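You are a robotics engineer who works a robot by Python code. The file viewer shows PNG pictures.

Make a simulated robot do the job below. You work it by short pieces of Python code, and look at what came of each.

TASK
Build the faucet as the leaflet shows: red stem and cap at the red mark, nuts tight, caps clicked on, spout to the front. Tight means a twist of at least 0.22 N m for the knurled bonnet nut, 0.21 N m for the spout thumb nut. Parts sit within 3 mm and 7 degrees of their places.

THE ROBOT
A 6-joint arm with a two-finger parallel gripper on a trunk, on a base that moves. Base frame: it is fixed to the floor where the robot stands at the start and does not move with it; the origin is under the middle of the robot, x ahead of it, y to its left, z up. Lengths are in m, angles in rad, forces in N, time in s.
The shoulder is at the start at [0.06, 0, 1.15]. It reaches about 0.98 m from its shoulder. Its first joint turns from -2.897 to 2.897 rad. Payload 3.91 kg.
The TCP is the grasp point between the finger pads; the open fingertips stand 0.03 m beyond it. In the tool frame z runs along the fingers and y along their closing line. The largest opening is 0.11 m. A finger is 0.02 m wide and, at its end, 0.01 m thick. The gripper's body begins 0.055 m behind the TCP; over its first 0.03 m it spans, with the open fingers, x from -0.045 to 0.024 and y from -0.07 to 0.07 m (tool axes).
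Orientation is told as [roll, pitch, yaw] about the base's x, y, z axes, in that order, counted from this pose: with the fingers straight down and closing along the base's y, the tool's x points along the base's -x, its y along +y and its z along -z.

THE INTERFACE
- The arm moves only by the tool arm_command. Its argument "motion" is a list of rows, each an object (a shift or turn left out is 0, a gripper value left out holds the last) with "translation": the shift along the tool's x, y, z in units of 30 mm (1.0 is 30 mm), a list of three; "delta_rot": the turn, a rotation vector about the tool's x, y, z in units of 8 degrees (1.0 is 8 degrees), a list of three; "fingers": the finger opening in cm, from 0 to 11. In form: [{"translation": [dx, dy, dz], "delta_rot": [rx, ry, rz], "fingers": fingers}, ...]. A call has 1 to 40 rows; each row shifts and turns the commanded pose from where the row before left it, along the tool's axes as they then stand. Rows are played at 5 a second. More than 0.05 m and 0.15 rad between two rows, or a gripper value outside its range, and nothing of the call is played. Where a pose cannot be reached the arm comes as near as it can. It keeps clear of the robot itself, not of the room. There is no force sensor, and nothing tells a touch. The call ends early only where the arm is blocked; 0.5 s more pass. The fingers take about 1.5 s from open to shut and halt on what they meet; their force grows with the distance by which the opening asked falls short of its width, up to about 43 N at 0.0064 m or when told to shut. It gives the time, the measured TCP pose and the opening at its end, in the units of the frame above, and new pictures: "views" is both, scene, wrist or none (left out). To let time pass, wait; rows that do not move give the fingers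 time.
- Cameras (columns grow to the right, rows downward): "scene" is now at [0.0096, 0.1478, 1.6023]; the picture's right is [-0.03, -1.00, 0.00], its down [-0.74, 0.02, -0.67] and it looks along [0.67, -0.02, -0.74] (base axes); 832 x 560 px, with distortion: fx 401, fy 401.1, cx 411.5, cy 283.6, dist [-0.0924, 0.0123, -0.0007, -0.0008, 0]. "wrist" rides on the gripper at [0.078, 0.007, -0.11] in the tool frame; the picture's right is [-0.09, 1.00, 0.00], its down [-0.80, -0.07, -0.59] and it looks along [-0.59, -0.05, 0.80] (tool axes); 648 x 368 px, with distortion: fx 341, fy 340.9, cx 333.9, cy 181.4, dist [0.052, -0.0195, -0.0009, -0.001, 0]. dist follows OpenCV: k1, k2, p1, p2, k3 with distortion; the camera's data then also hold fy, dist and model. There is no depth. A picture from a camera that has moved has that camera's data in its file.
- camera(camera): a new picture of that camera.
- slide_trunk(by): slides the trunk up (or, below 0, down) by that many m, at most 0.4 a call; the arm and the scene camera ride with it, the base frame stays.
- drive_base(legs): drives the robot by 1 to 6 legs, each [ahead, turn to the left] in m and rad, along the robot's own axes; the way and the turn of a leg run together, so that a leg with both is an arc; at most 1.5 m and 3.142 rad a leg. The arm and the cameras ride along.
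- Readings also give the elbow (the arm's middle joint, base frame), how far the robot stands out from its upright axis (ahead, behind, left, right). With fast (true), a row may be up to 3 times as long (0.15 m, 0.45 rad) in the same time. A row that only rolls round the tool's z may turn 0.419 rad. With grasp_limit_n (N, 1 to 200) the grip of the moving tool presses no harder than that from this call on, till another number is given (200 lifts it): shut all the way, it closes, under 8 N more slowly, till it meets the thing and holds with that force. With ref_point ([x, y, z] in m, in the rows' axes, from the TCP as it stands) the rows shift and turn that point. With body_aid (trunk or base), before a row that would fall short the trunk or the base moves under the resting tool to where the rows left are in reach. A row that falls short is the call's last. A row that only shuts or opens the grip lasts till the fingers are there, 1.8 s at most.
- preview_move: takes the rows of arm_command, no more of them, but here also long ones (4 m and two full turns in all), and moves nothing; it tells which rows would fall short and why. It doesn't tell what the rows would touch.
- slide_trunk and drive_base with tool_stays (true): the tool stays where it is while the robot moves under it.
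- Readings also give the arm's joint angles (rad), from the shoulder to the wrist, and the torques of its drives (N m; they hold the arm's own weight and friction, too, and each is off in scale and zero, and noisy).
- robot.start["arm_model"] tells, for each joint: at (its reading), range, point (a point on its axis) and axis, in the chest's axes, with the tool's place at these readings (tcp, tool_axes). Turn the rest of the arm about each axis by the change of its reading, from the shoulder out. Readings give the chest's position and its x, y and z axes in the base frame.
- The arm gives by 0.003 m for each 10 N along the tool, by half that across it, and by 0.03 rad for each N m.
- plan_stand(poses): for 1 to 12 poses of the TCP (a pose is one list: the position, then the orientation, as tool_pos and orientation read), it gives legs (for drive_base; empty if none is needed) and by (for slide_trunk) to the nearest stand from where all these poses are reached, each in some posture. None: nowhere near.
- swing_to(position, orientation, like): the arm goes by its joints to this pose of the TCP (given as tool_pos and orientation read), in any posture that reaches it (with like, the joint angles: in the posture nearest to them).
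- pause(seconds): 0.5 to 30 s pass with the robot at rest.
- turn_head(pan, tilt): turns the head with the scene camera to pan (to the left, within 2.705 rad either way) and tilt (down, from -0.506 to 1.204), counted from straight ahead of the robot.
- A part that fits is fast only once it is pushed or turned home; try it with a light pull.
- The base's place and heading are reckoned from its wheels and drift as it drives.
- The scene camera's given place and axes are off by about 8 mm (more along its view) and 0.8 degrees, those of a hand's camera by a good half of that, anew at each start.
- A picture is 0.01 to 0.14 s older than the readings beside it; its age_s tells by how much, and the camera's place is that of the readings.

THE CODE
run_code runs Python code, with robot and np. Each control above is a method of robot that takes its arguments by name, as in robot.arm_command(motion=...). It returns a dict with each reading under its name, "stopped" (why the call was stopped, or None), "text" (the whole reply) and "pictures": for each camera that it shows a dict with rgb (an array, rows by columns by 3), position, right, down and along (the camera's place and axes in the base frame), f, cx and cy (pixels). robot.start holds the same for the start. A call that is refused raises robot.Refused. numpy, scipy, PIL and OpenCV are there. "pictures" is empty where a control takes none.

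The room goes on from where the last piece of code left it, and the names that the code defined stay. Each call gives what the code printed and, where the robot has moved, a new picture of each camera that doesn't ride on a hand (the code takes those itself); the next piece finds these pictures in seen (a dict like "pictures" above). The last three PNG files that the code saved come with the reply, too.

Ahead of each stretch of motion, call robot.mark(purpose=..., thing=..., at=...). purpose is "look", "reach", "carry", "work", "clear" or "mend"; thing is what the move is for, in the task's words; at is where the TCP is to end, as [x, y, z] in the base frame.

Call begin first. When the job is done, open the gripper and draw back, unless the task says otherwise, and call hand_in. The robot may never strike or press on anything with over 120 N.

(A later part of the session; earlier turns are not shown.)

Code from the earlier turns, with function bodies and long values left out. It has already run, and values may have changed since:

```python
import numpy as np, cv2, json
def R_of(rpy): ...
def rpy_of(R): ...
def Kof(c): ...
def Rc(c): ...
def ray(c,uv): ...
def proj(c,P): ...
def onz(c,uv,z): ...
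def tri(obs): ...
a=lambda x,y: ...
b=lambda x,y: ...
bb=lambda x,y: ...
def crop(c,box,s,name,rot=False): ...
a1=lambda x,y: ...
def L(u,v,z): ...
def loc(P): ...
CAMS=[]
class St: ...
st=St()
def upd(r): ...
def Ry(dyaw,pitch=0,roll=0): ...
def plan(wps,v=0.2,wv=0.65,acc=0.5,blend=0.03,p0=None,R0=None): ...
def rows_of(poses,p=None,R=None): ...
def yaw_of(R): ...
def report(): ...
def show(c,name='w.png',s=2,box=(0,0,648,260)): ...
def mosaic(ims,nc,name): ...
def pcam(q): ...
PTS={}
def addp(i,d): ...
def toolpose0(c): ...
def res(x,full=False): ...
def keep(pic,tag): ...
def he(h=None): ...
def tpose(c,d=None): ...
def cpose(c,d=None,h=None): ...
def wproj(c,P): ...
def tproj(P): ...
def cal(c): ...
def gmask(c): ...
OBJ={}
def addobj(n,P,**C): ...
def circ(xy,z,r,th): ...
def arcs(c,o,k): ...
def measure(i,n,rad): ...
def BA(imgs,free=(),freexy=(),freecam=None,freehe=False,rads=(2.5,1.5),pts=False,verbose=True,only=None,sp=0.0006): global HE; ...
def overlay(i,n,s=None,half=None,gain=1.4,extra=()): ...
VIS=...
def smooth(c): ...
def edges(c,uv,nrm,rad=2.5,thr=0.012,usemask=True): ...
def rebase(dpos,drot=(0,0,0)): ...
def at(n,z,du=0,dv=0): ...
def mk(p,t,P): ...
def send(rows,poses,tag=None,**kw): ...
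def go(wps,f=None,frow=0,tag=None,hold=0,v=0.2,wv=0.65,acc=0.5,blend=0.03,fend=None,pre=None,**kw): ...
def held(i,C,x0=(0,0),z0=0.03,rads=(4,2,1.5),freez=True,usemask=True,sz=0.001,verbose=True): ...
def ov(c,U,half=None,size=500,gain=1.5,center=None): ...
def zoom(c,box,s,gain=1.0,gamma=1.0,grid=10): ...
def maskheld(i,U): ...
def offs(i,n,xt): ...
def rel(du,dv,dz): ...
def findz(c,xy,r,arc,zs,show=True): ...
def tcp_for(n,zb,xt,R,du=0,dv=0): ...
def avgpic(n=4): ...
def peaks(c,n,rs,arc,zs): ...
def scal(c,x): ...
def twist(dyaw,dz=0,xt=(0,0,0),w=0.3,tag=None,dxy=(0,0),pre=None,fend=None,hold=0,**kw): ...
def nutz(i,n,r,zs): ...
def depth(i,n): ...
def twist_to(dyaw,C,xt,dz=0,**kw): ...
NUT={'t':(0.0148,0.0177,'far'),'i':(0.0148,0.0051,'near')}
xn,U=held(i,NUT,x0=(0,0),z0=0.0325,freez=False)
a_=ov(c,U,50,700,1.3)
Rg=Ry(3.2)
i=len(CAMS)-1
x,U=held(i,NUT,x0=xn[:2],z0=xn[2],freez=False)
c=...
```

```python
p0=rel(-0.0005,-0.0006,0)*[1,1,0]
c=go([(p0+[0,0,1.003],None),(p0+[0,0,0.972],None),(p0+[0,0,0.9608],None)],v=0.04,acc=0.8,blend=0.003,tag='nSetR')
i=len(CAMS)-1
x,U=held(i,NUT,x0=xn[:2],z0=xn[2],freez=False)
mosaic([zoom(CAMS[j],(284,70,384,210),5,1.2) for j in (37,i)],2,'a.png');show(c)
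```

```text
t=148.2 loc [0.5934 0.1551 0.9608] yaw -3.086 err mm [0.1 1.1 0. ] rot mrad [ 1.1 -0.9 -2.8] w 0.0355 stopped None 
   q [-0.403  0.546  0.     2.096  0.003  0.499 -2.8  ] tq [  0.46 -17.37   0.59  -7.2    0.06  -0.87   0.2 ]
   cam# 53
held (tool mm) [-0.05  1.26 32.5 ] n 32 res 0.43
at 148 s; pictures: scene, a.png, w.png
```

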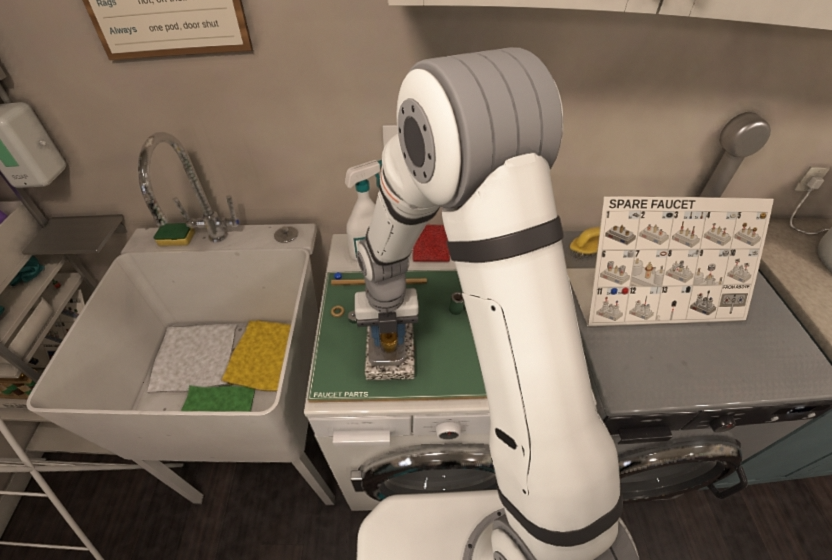

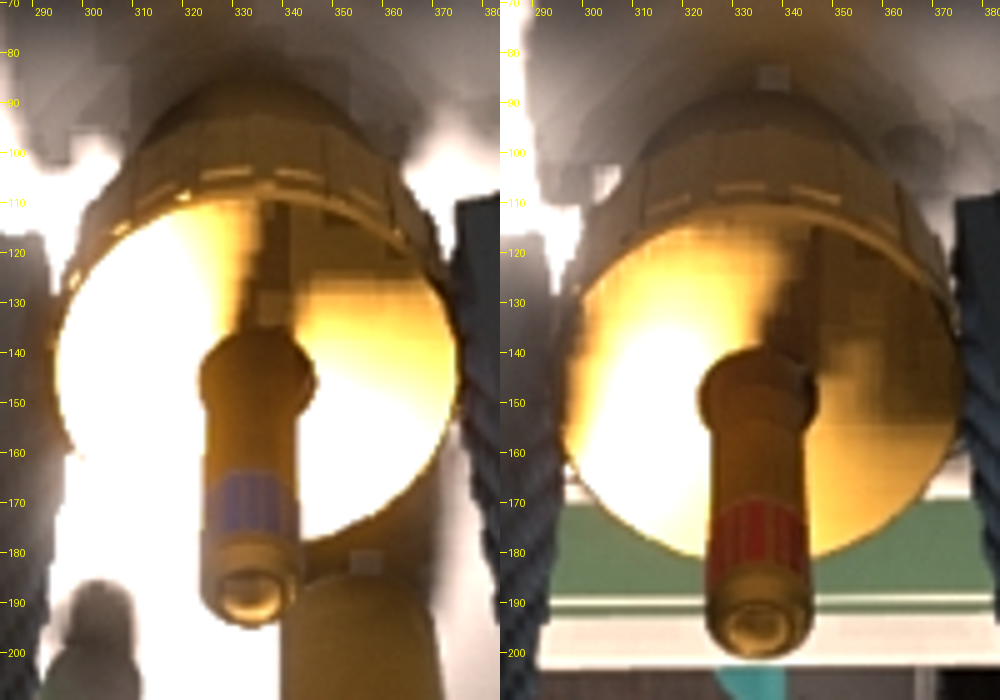

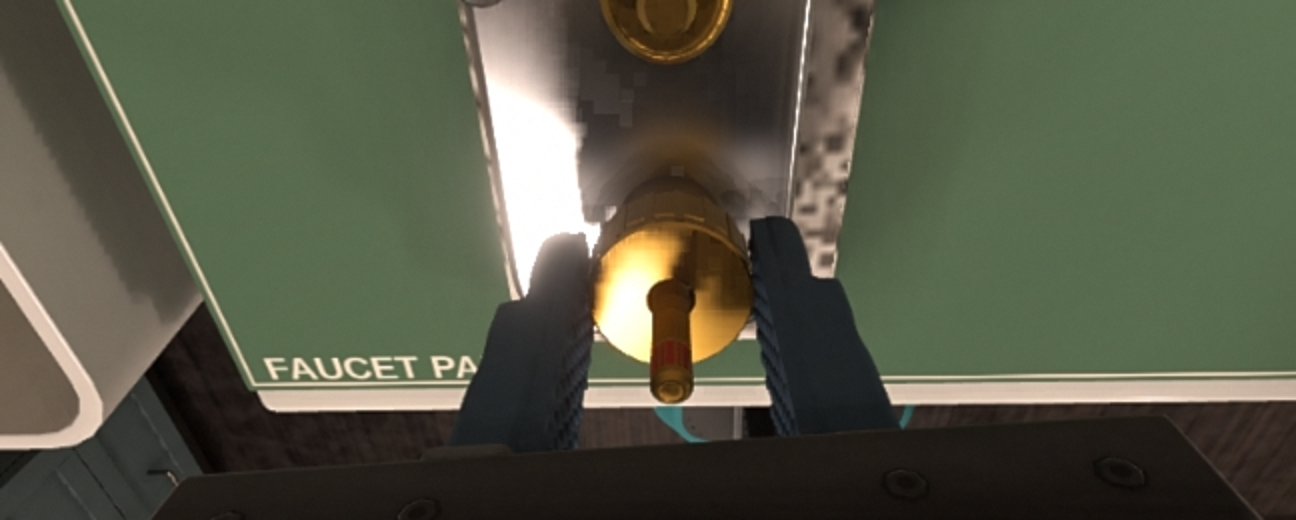

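```python
mk('work','bonnet nut on the red stem',st.cp)
cR=st.cp+st.cR@np.array([-0.0003,0,0]);print(loc(cR))
c=twist_to(-5.7,cR,(-0.0003,0,0),dz=-0.0022,w=0.35,tag='turnR1')
i=len(CAMS)-1;VIS[i]=['oring','guide','post'];VIS[i]=['footR'];OBJ['footR']['C'].pop('w',None);BA([i],rads=(3,1.5),sp=0.001);depth(i,'bodyR')
mosaic([zoom(CAMS[j],(284,70,384,210),5,1.4) for j in (40,i)],2,'a.png')
```

```text
[0.593  0.1541 0.9608]
t=152.2 loc [0.5931 0.1544 0.959 ] yaw -2.500 err mm [-0.1  0.1  0.4] rot mrad [-1.2  1.6  0. ] w 0.0357 stopped None 
   q [-0.405  0.55   0.     2.094 -0.005  0.497  2.908] tq [  0.28 -17.86   0.64  -6.41   0.1   -0.44   0.18]
   cam# 54
edge med px 0.36 n=32
 img 54 turnR1 tcp [0.5929 0.1555 0.9588] dp [-0.05  0.63 -0.1 ] [0. 0. 0.] true-cmd [-0.36  1.29  0.22] [-1.6  0.8 -0.6]
base [(0.9094, 0.049)]
   nut bottom [(0.9251, 0.045), (0.9319, 0.035), (0.9211, 0.024)]
   nut top [(0.9451, 0.078), (0.948, 0.028), (0.9469, 0.022), (0.9373, 0.009), (0.9397, 0.004)]
at 152 s; pictures: scene, a.png
```

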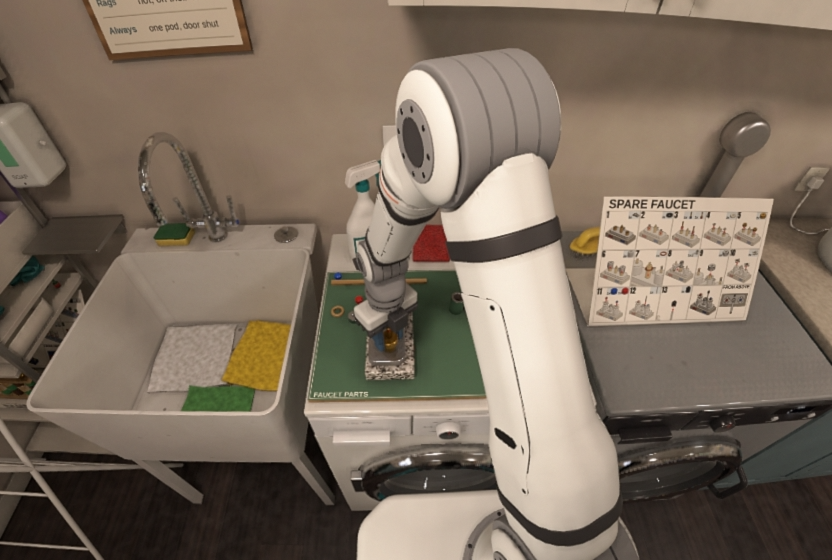

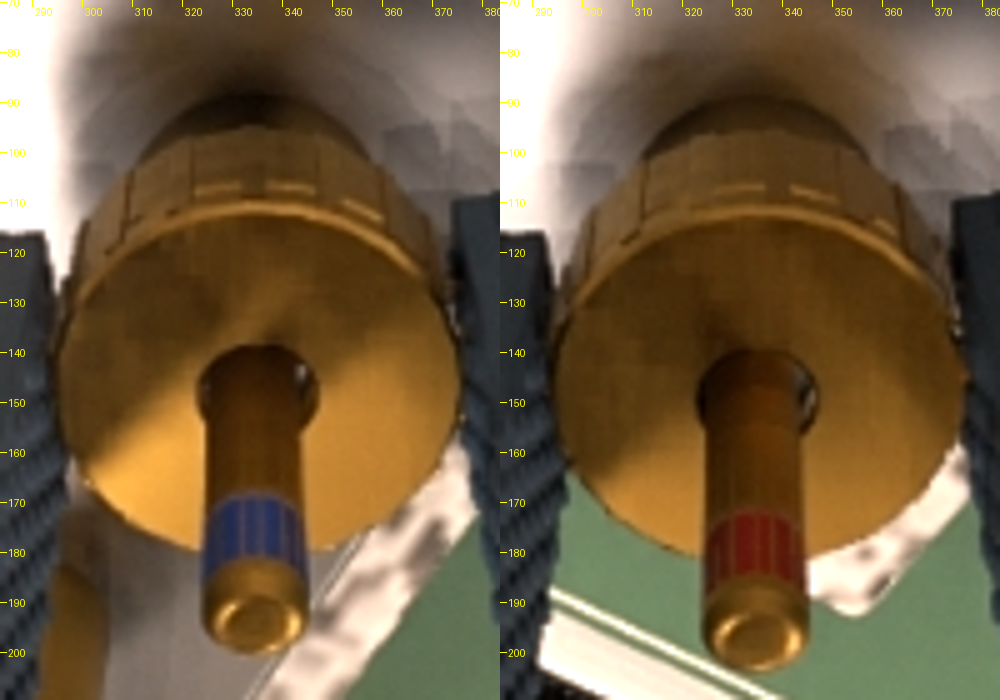

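```python
xt=(-0.0003,0,0)
for k in range(2):
    twist_to(5.7,cR,xt,w=0.4,pre=4.5,fend=0,dz=0.0003 if k==0 else 0)
    c=twist_to(-5.7,cR,xt,dz=-0.0014,w=0.35,tag='turnR')
    if st.tq[6]>0.3: break
i=len(CAMS)-1
mosaic([zoom(CAMS[j],(284,70,384,210),5,1.4) for j in (45,i-1,i)],3,'a.png')
```

```text
t=157.9 loc [0.5945 0.1545 0.9578] yaw -3.087 err mm [ 1.2  0.4 -1.1] rot mrad [-1.9 -1.1 -3.8] w 0.0357 stopped None 
   q [-0.405  0.553  0.     2.091 -0.003  0.497 -2.791] tq [  0.3  -17.9    0.65  -6.19   0.19  -0.58   0.13]
t=161.9 loc [0.5955 0.1561 0.9564] yaw -2.504 err mm [ 2.2  1.8 -1.1] rot mrad [ 6.2 -1.6 -4. ] w 0.0357 stopped None 
   q [-0.401  0.555  0.     2.096  0.009  0.487  2.897] tq [  0.96 -17.59   0.61  -4.83   0.     0.31   0.14]
   cam# 55
t=167.0 loc [0.5956 0.1552 0.9562] yaw -3.090 err mm [ 2.3  1.2 -1.3] rot mrad [ 4.8  3.3 -6.8] w 0.0353 stopped None 
   q [-0.401  0.557  0.     2.093  0.01   0.494 -2.805] tq [  0.21 -17.49   0.68  -6.39   0.27  -0.34   0.18]
t=171.0 loc [0.5946 0.1558 0.9561] yaw -2.502 err mm [ 1.3  1.5 -0. ] rot mrad [ 4.6 -2.8 -2. ] w 0.0353 stopped None 
   q [-0.401  0.557  0.     2.098  0.009  0.483  2.897] tq [  1.8  -18.48   0.89  -6.11  -0.03  -0.09   0.23]
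   cam# 56
at 171 s; pictures: scene, a.png
```

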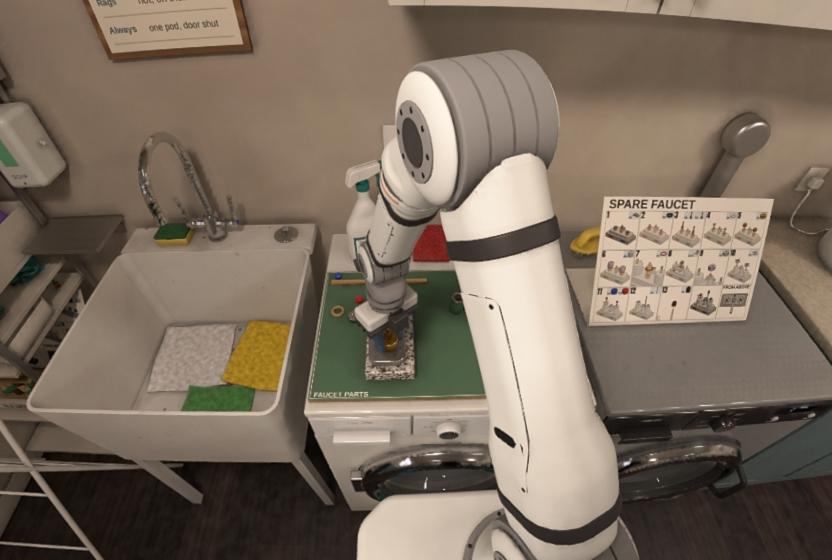

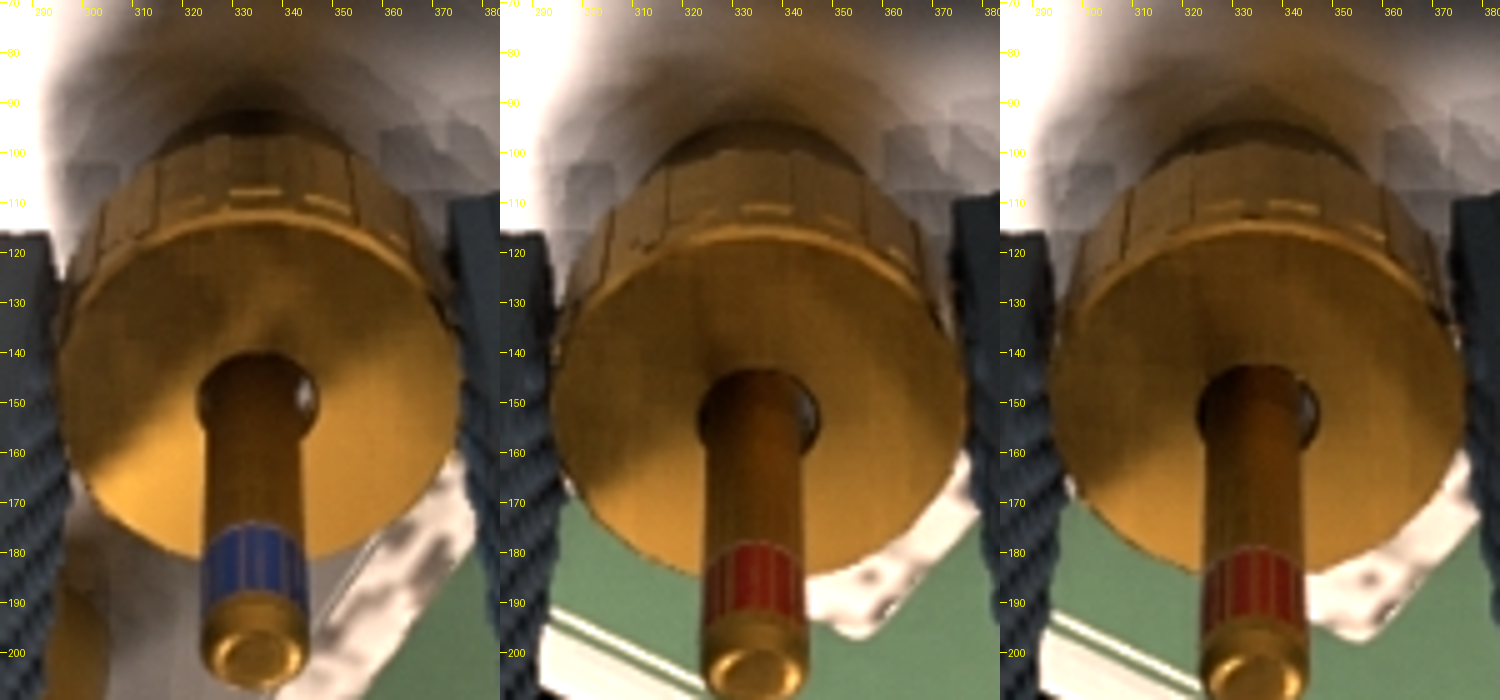

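```python
cR=cR+L(0.0008,0.001,0);xt=(-0.0003,0,0)
twist_to(4.6,cR,xt,w=0.4,pre=4.5,fend=0,dz=0.0003,tag='regripR')
c=twist_to(-1.57,cR,xt,dz=-0.0003,w=0.3,tag='turnR4')
c=twist_to(-0.87,cR,xt,dz=-0.0001,w=0.2,tag='turnR5')
i=len(CAMS)-1
mosaic([zoom(CAMS[j],(284,70,384,210),5,1.4) for j in (i-2,i-1,i)],3,'a.png')
```

```text
t=175.5 loc [0.5936 0.1555 0.9553] yaw 2.098 err mm [-0.4  0.7 -1.1] rot mrad [-1.3  6.2 -2. ] w 0.0356 stopped None 
   q [-0.403  0.562  0.     2.091  0.003  0.496 -1.696] tq [ -1.11 -18.32   0.53  -8.1    0.3   -1.03   0.21]
   cam# 57
t=177.7 loc [0.5938 0.1553 0.9549] yaw 0.527 err mm [ 0.2  0.4 -1.2] rot mrad [ 2.4  3.7 -3. ] w 0.0355 stopped None 
   q [-0.403  0.56   0.     2.093  0.007  0.49  -0.133] tq [  0.22 -19.39   0.69  -7.     0.31  -0.46   0.08]
   cam# 58
t=179.3 loc [0.5938 0.1545 0.9552] yaw -0.345 err mm [ 0.2 -0.6 -0.8] rot mrad [-2.8  1.  -5. ] w 0.0355 stopped None 
   q [-0.405  0.559  0.     2.094 -0.002  0.49   0.749] tq [ -1.01 -18.15   0.58  -6.61   0.52  -0.37   0.24]
   cam# 59
at 179 s; pictures: scene, a.png
```

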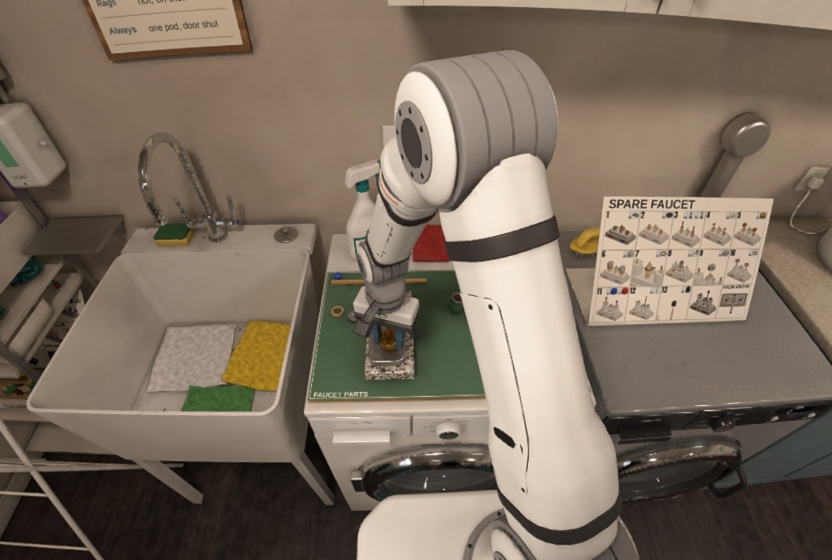

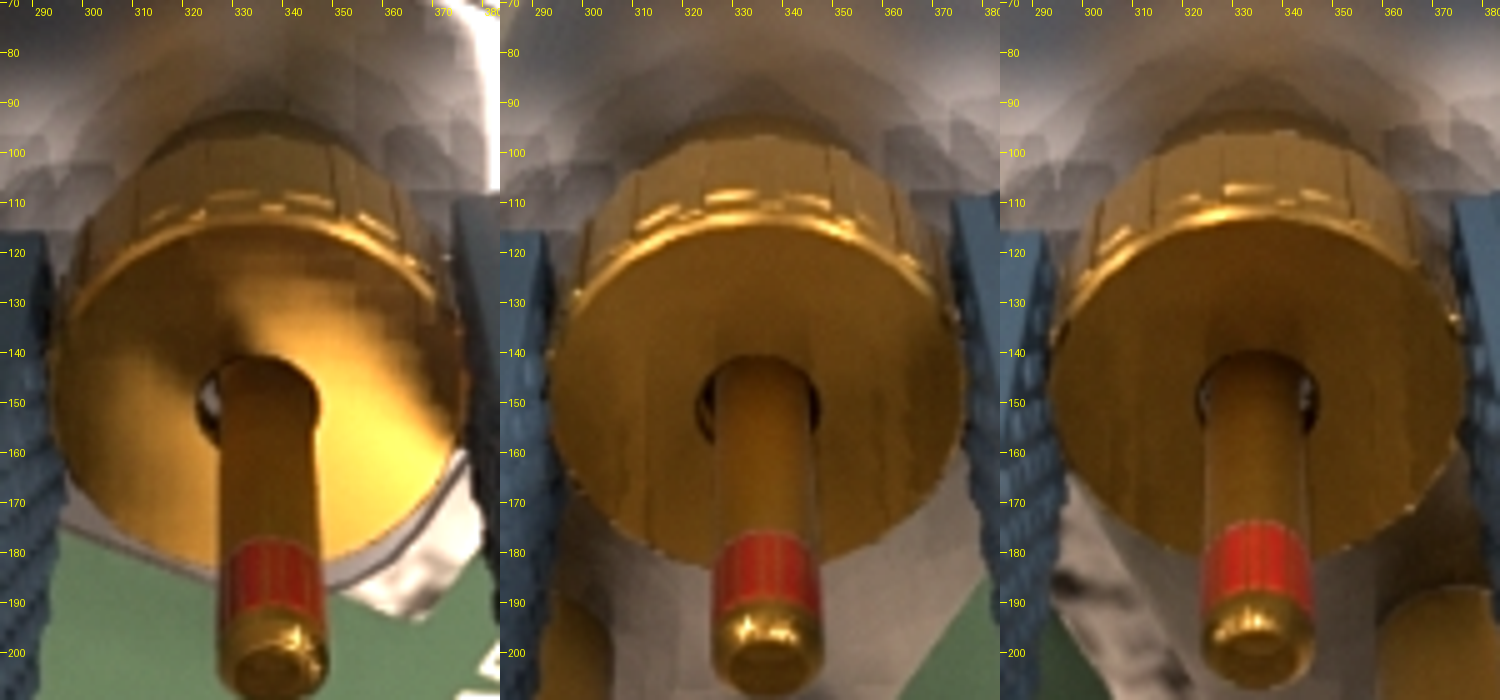

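```python
c=twist(-0.025,xt=xt,pre=0,grasp_limit_n=45)
for k in range(5):
    if st.tq[6]>0.52: break
    c=twist(-0.03 if st.tq[6]<0.4 else -0.015,xt=xt)
```

```text
t=180.1 loc [0.594  0.1546 0.9553] yaw -0.363 err mm [ 0.4 -0.6 -0.7] rot mrad [-0.8  3.5  2. ] w 0.0346 stopped None 
   q [-0.403  0.557  0.     2.094  0.     0.492  0.766] tq [  0.53 -18.96   0.66  -7.11   0.46  -0.36   0.33]
t=180.6 loc [0.594  0.1546 0.9553] yaw -0.391 err mm [ 0.4 -0.6 -0.7] rot mrad [-3.3  2.5  4. ] w 0.0344 stopped None 
   q [-0.405  0.559  0.     2.093 -0.002  0.494  0.792] tq [ -0.98 -19.53   0.51  -7.53   0.55  -0.62   0.3 ]
t=181.2 loc [0.5941 0.1547 0.9553] yaw -0.427 err mm [ 0.6 -0.5 -0.7] rot mrad [-3.7  3.9 -2. ] w 0.0342 stopped None 
   q [-0.405  0.559  0.     2.091 -0.002  0.496  0.831] tq [ -1.08 -18.03   0.62  -7.12   0.72  -0.64   0.26]
t=181.7 loc [0.5942 0.1545 0.9553] yaw -0.448 err mm [ 0.6 -0.7 -0.7] rot mrad [-1.   4.9  7. ] w 0.0339 stopped None 
   q [-0.405  0.559  0.     2.091 -0.002  0.497  0.852] tq [ -0.91 -18.51   0.87  -6.96   0.84  -0.81   0.44]
t=182.3 loc [0.5942 0.1545 0.9553] yaw -0.467 err mm [ 0.6 -0.7 -0.7] rot mrad [-0.9  4.9  3. ] w 0.0339 stopped None 
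   q [-0.405  0.559  0.     2.091 -0.002  0.497  0.871] tq [ -0.87 -18.4    0.65  -7.23   0.81  -0.64   0.47]
t=182.8 loc [0.5942 0.1545 0.9553] yaw -0.477 err mm [ 0.6 -0.7 -0.7] rot mrad [-0.8  4.9  8. ] w 0.0339 stopped None 
   q [-0.405  0.559  0.     2.091 -0.002  0.497  0.881] tq [ -0.74 -18.59   0.71  -6.98   0.71  -0.88   0.46]
at 183 s; pictures: scene
```

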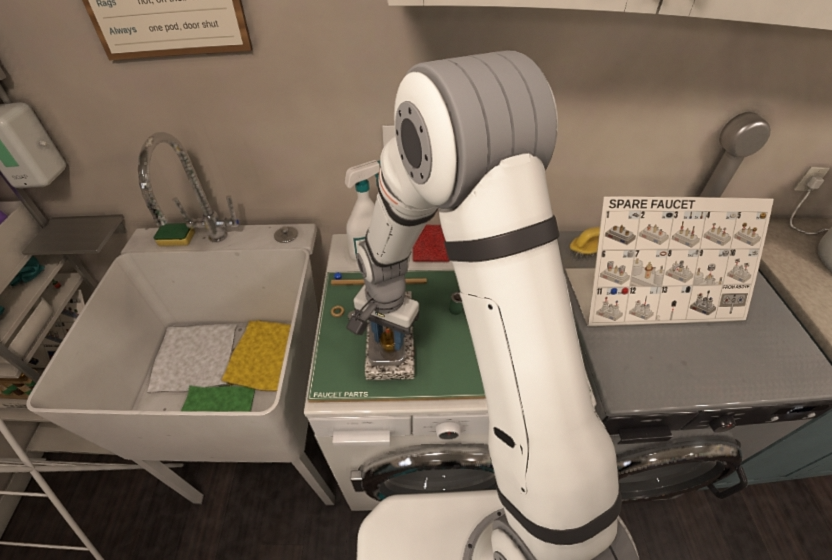

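```python
c=keep(robot.camera(camera='wrist')['pictures']['wrist'],'tightR');i=len(CAMS)-1
mosaic([zoom(CAMS[j],(294,85,374,135),9,1.8) for j in (59,i,48,49)],2,'a.png')
```

```text
at 183 s; pictures: a.png
```

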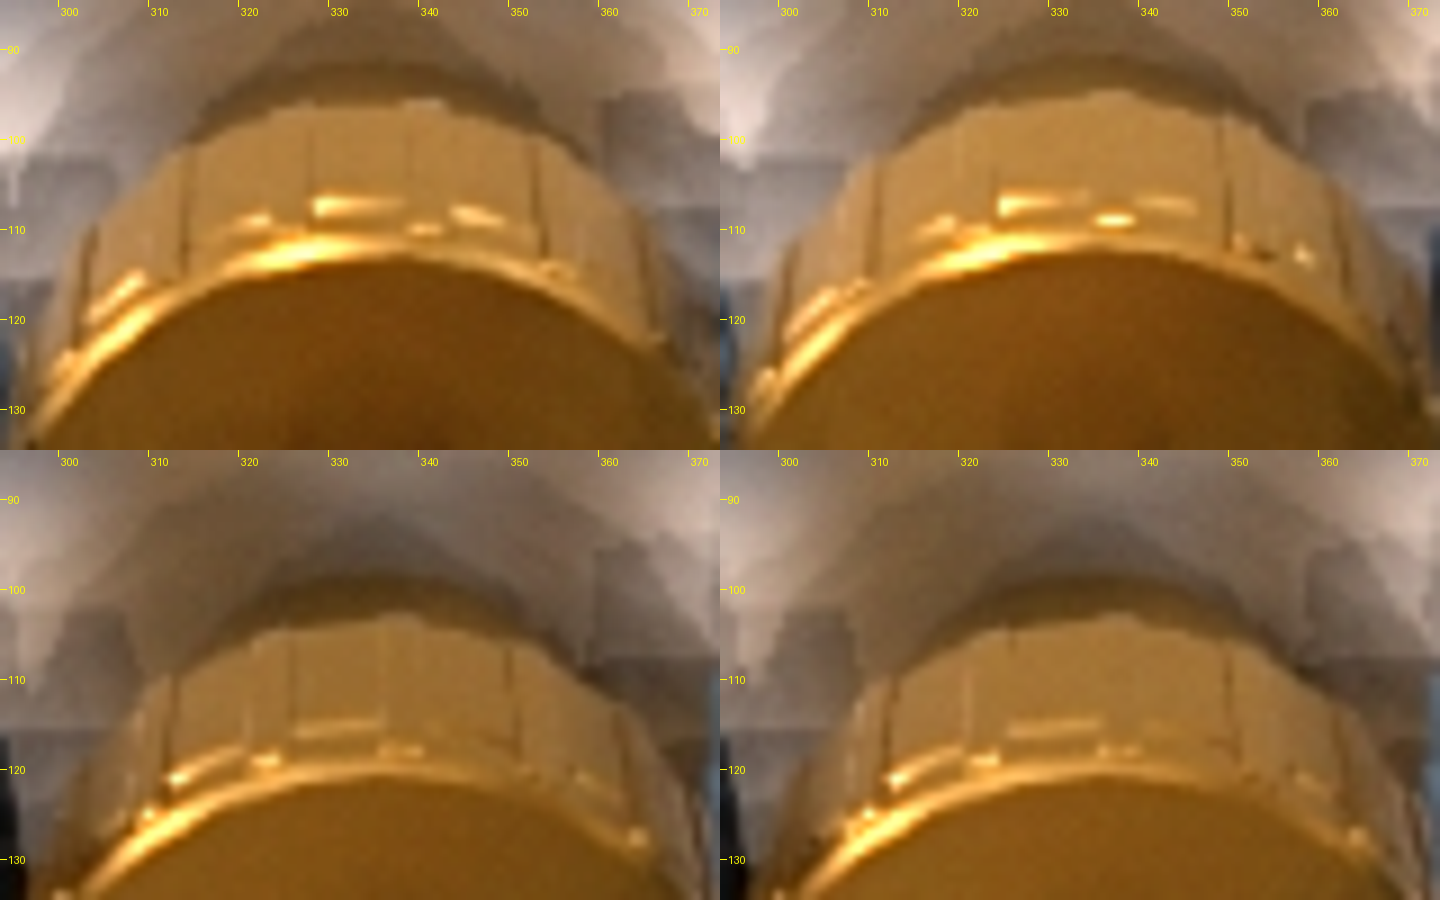

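```python
c=twist(-0.035,xt=xt,tag='tightR2');i=len(CAMS)-1
mosaic([zoom(CAMS[j],(294,85,374,135),9,1.8) for j in (i-1,i)],2,'a.png')
# covers: sizes from the earlier pictures
addp(50,{'cov1':(1027,287),'peg1':(720,60)})
for k in('cov1','cov2'): print(k,loc(tri([(cal(CAMS[j]),uv) for j,uv in PTS[k].items()])[0]))
mosaic([zoom(CAMS[50],(430,55,575,190),6,1.3),zoom(CAMS[1],(0,20,180,120),5,1.3)],2,'b.png')
```

```text
t=183.4 loc [0.5942 0.1545 0.9553] yaw -0.509 err mm [ 0.6 -0.7 -0.7] rot mrad [-2.   4.6 11. ] w 0.0339 stopped None 
   q [-0.405  0.56   0.     2.089  0.     0.497  0.913] tq [  0.06 -18.69   0.84  -8.32   0.71  -1.14   0.44]
   cam# 61
cov1 [ 0.5957 -0.1307  0.8999]
cov2 [ 0.5648 -0.2193  0.901 ]
at 183 s; pictures: scene, a.png, b.png
```

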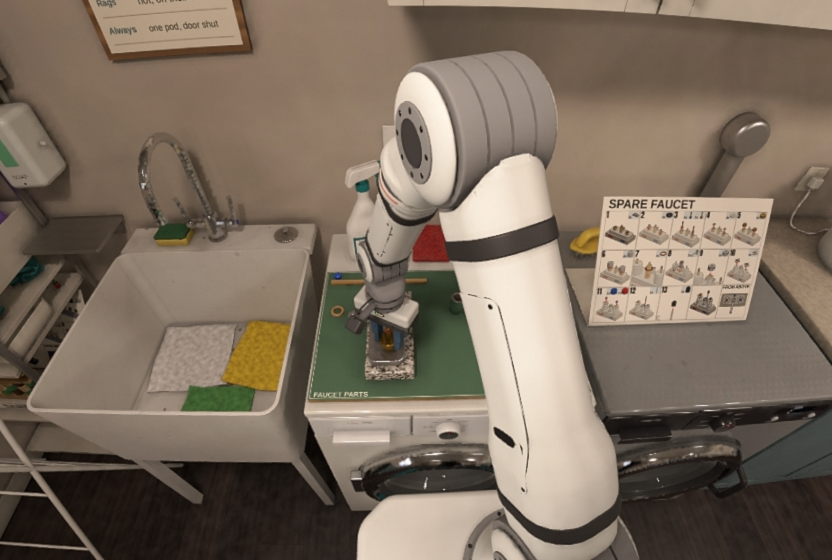

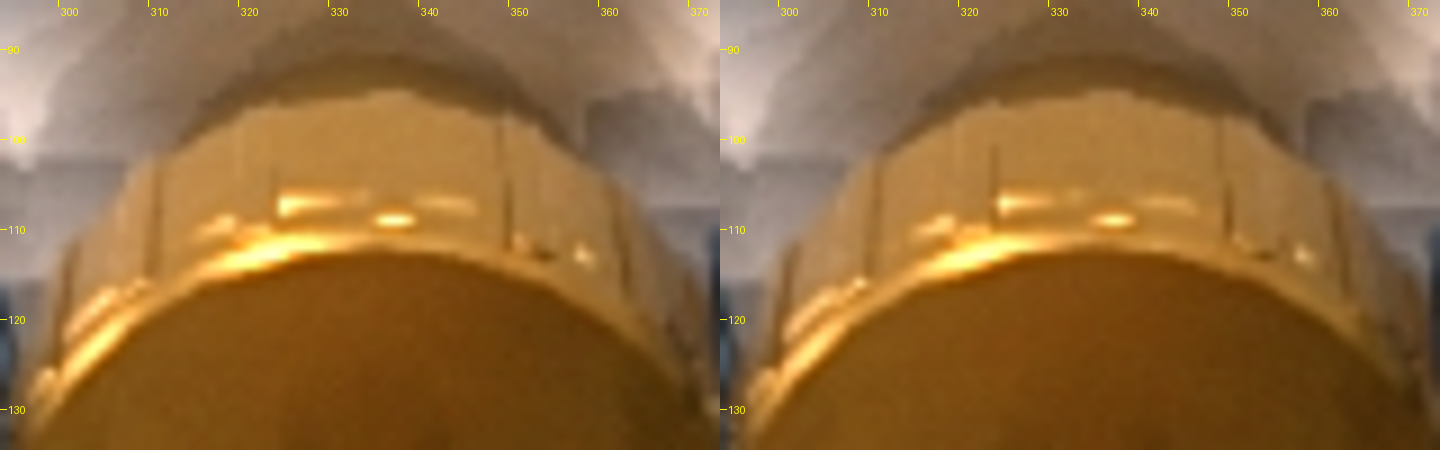

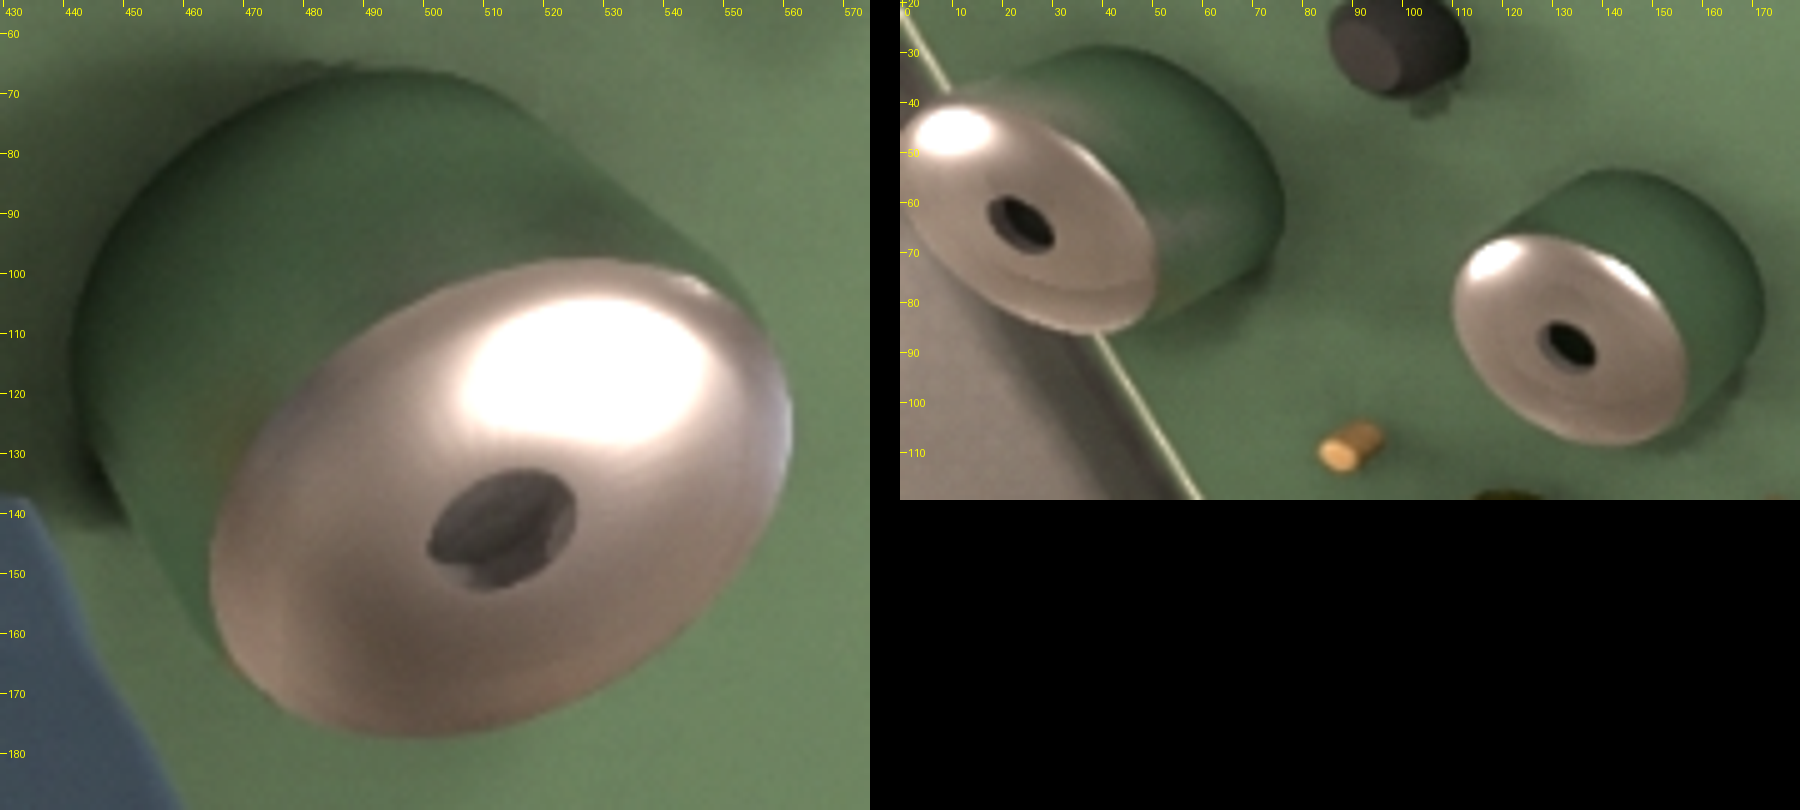

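```python
for k in range(3):
    c=twist(-0.09,xt=xt,w=0.04,tag='tightR3')
    if st.tq[6]>0.54: break
i=len(CAMS)-1
mosaic([zoom(CAMS[j],(294,85,374,135),9,1.8) for j in range(61,i+1)],2,'a.png')
```

```text
t=184.4 loc [0.594  0.1553 0.9557] yaw -0.596 err mm [ 0.4  0.1 -0.3] rot mrad [-2.5  1.7 14. ] w 0.0339 stopped None 
   q [-0.405  0.559  0.     2.091 -0.002  0.496  0.998] tq [ -0.5  -18.55   0.77  -7.08   1.19  -0.96   0.59]
   cam# 62
at 184 s; pictures: scene, a.png
```

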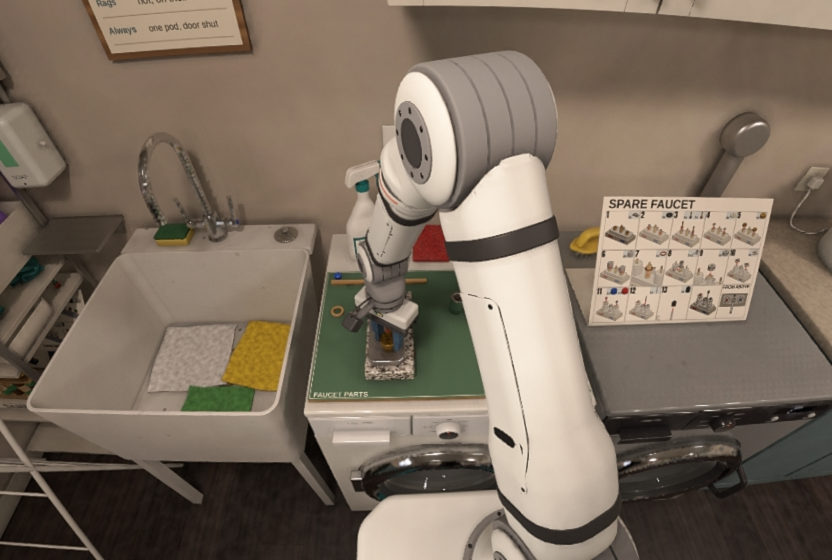

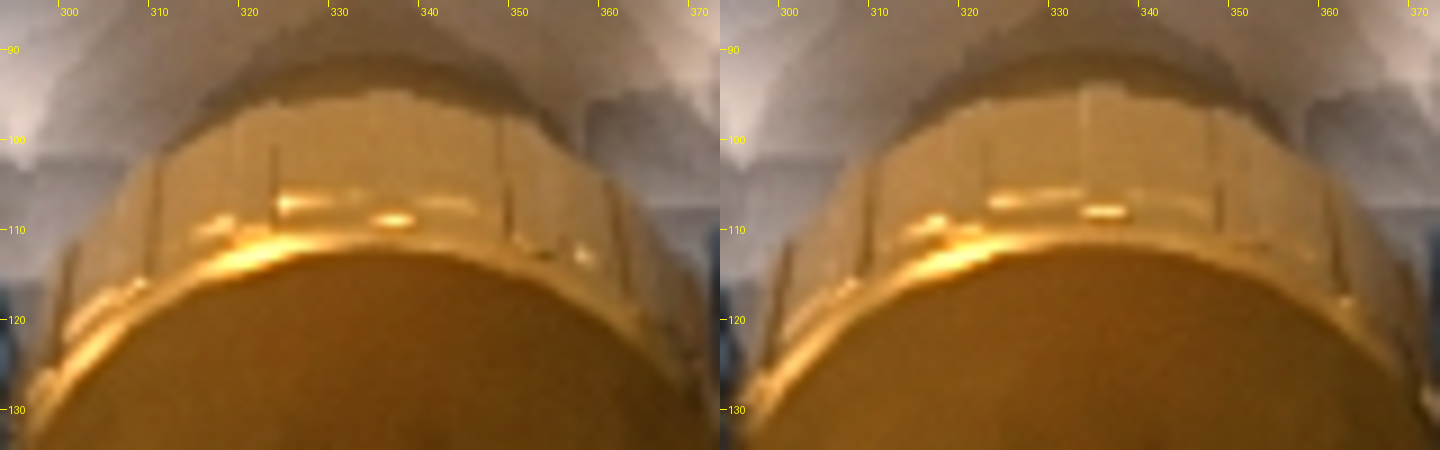

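```python
for n in('cov1','cov2'):
    P=tri([(cal(CAMS[j]),uv) for j,uv in PTS[n].items()])[0]
    addobj(n,P,t=(0.8985,0.0228,'all'),b=(0.8615,0.0228,'near'),i=(0.9008,0.0055,'all'))
VIS[50]=['nutA','cov1'];VIS[0]+=['cov1','cov2'];VIS[1]+=['cov1','cov2'];VIS[18]+=['cov1']
BA([0,1,18,50],free=['cov1','cov2'],freecam=[50],rads=(3,1.5),only=['cov1','cov2','nutA'])
mosaic([overlay(j,n,400) for j,n in[(50,'cov1'),(1,'cov1'),(1,'cov2'),(0,'cov2')]],4,'a.png')
mk('clear','bonnet nut on the red stem',rel(0,0,0.065))
go([(rel(0,0,0.004),None)],pre=5.7,v=0.05)
mk('reach','chrome cover (nearer)',at('cov1',0.909))
c=go([(rel(0,0,0.06),None),(at('cov1',1.0,0,0.03),Ry(-0.3)),(at('cov1',0.975),None),(at('cov1',0.909),None)],tag='atCov1',blend=0.03,v=0.16,acc=0.8)
i=len(CAMS)-1;VIS[i]=['cov1'];BA([i],rads=(4,1.5));offs(i,'cov1',[0,0,0.02])
show(c)
```

```text
edge med px 0.18 n=683
 img 50 hoverNA tcp [ 0.6588 -0.1868  0.9292] dp [-0.23 -0.1   0.29] [-0.1  0.1  0.2] true-cmd [-0.42 -0.46 -0.8 ] [-0.6 -0.7 -1.6]
  cov1 [ 0.596  -0.1308] sd [0.09 0.07] {'t': (0.8984, 21.53), 'b': (0.8604, 23.06), 'i': (0.9003, 5.36)}
  cov2 [ 0.5654 -0.2204] sd [0.22 0.3 ] {'t': (0.8985, 21.46), 'b': (0.8607, 22.99), 'i': (0.9006, 5.0)}
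t=186.1 loc [0.594  0.1551 0.9601] yaw -0.617 err mm [ 0.4 -0.1  0.1] rot mrad [ 0.9  3.  -7. ] w 0.0574 stopped None 
   q [-0.407  0.55   0.     2.091  0.     0.504  1.021] tq [  0.27 -17.71   0.75  -6.15   0.18  -0.33   0.18]
t=190.0 loc [ 0.5958 -0.1296  0.908 ] yaw -0.304 err mm [-0.2  1.2 -1. ] rot mrad [ 4.4  3.9 -4. ] w 0.0574 stopped None 
   q [0.253 0.641 0.    2.152 0.005 0.353 0.044] tq [  0.37 -19.23   0.8   -5.09   0.22  -0.36   0.11]
   cam# 63
edge med px 0.17 n=168
 img 63 atCov1 tcp [ 0.5957 -0.1294  0.9077] dp [-0.39  0.33  0.26] [ 0.1  0.4 -0. ] true-cmd [-0.29  1.36 -1.31] [ 3.2  3.9 -3.6]
to cov1 need mm [ 0.36 -1.42] point z 0.8877
at 190 s; pictures: scene, a.png, w.png
```

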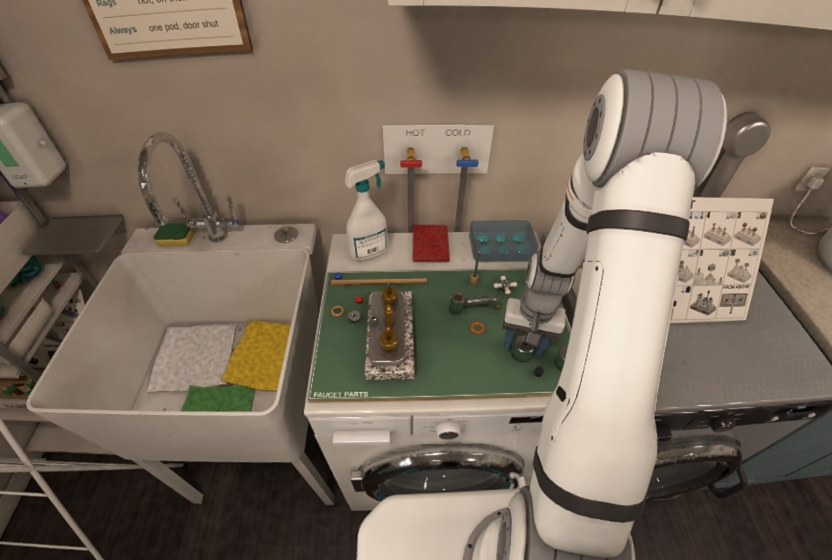

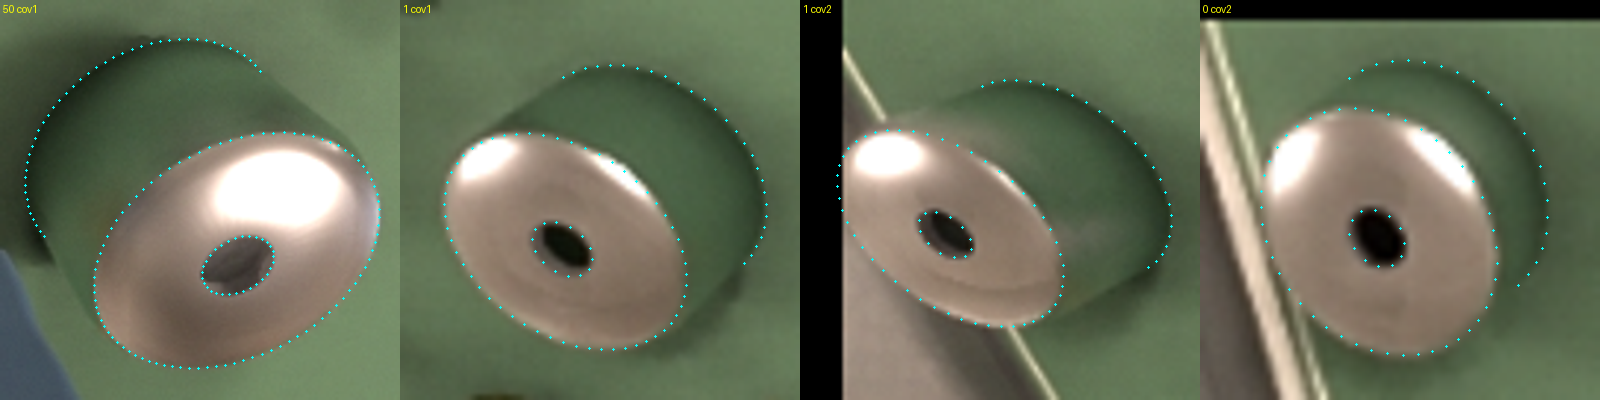

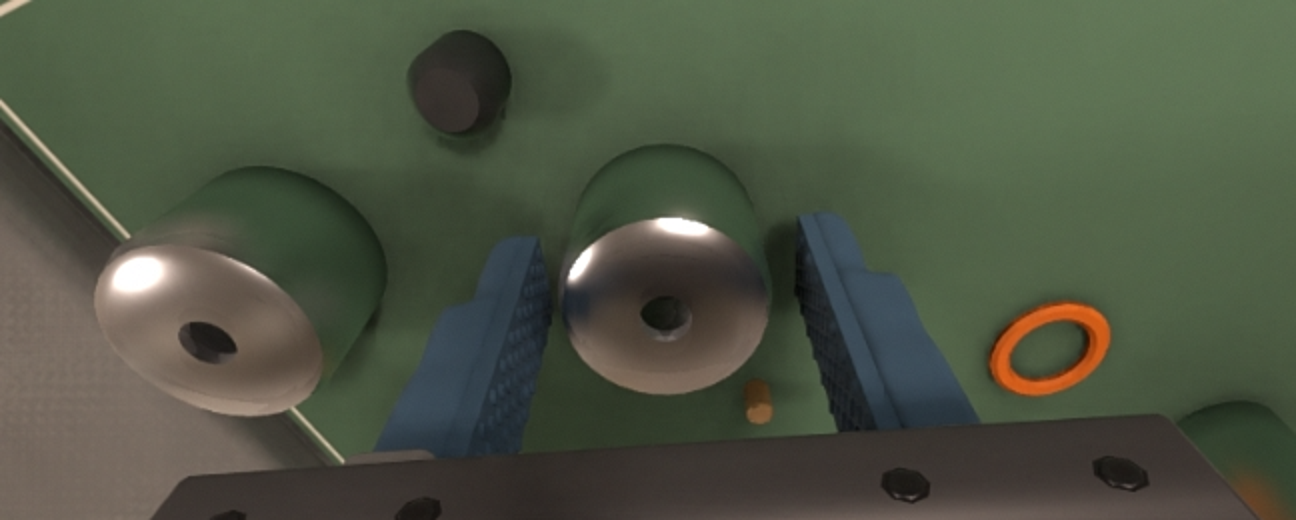

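```python
VIS[63]=['cov1','cov2','oring'];BA([0,1,50,63],free=['cov1','cov2'],freecam=[63],rads=(2,1.5),only=['cov1','cov2','oring','nutA'])
c=go([],fend=0,grasp_limit_n=15,tag='gripC1');i=len(CAMS)-1
COV={'t':(0.0373,0.0215,'all'),'b':(0.0,0.023,'near'),'i':(0.0392,0.00535,'all')}
xc,U=held(i,COV,x0=(-0.0007,0),z0=0.0467,freez=False)
a_=ov(c,U,70,700,1.2)
Rg=Ry(-0.3)
mk('carry','chrome cover over the blue-side nut',tcp_for('bodyB',0.908,xc,Rg))
c=go([(rel(0,0,0.06),None),(rel(0.03,0.07,0.145),None),(tcp_for('bodyB',1.005,xc,Rg,-0.008,-0.03),Rg),(tcp_for('bodyB',0.997,xc,Rg,-0.0012),None),(tcp_for('bodyB',0.975,xc,Rg,-0.0012),None)],tag='cOverB',blend=0.03,v=0.17,acc=0.8)
i=len(CAMS)-1
x,U=held(i,COV,x0=xc[:2],z0=xc[2],freez=False);maskheld(i,U)
VIS[i]=['oring','spout','redcap','ring','thumb','bluecap'];BA([i],rads=(3,1.5));d,z=offs(i,'bodyB',x)
show(c);mosaic([a_,ov(c,U,70,700,1.2)],2,'a.png')
```

```text
edge med px 0.13 n=1090
 img 63 atCov1 tcp [ 0.5958 -0.1294  0.9074] dp [-0.31  0.33 -0.  ] [-0.6  1.2  0.6] true-cmd [-0.2   1.36 -1.57] [ 2.5  4.7 -3. ]
  cov1 [ 0.596  -0.1308] sd [0.04 0.05] {'t': (0.8983, 21.54), 'b': (0.8605, 23.06), 'i': (0.9003, 5.44)}
  cov2 [ 0.5655 -0.2204] sd [0.19 0.28] {'t': (0.8986, 21.4), 'b': (0.8609, 22.97), 'i': (0.9006, 5.31)}
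t=191.7 loc [ 0.5957 -0.1296  0.9084] yaw -0.304 err mm [-0.3  1.2 -0.6] rot mrad [ 4.4  3.9 -4. ] w 0.0452 stopped None 
   q [0.253 0.641 0.    2.152 0.005 0.354 0.044] tq [  0.2  -19.21   0.6   -5.32   0.2   -0.22   0.18]
   cam# 64
held (tool mm) [-1.23 -0.02 46.7 ] n 159 res 0.41
t=195.4 loc [0.7125 0.1539 1.021 ] yaw -0.304 err mm [ 0.7  0.1 -0.7] rot mrad [ 2.4  4.5 -4. ] w 0.0452 stopped None 
   q [-0.318  0.628  0.     1.693  0.005  0.824  0.616] tq [  0.62 -22.64   0.55  -7.83   0.27  -0.38   0.11]
   cam# 65
held (tool mm) [-1.32 -0.07 46.7 ] n 156 res 0.34
edge med px 0.19 n=216
 img 65 cOverB tcp [0.7124 0.1542 1.0213] dp [-0.66  0.38  0.22] [-0.2  0.7 -0.9] true-cmd [ 0.58  0.44 -0.35] [ 1.3  4.9 -5. ]
to bodyB need mm [ 0.77 -0.42] point z 0.9746
at 195 s; pictures: scene, w.png, a.png
```

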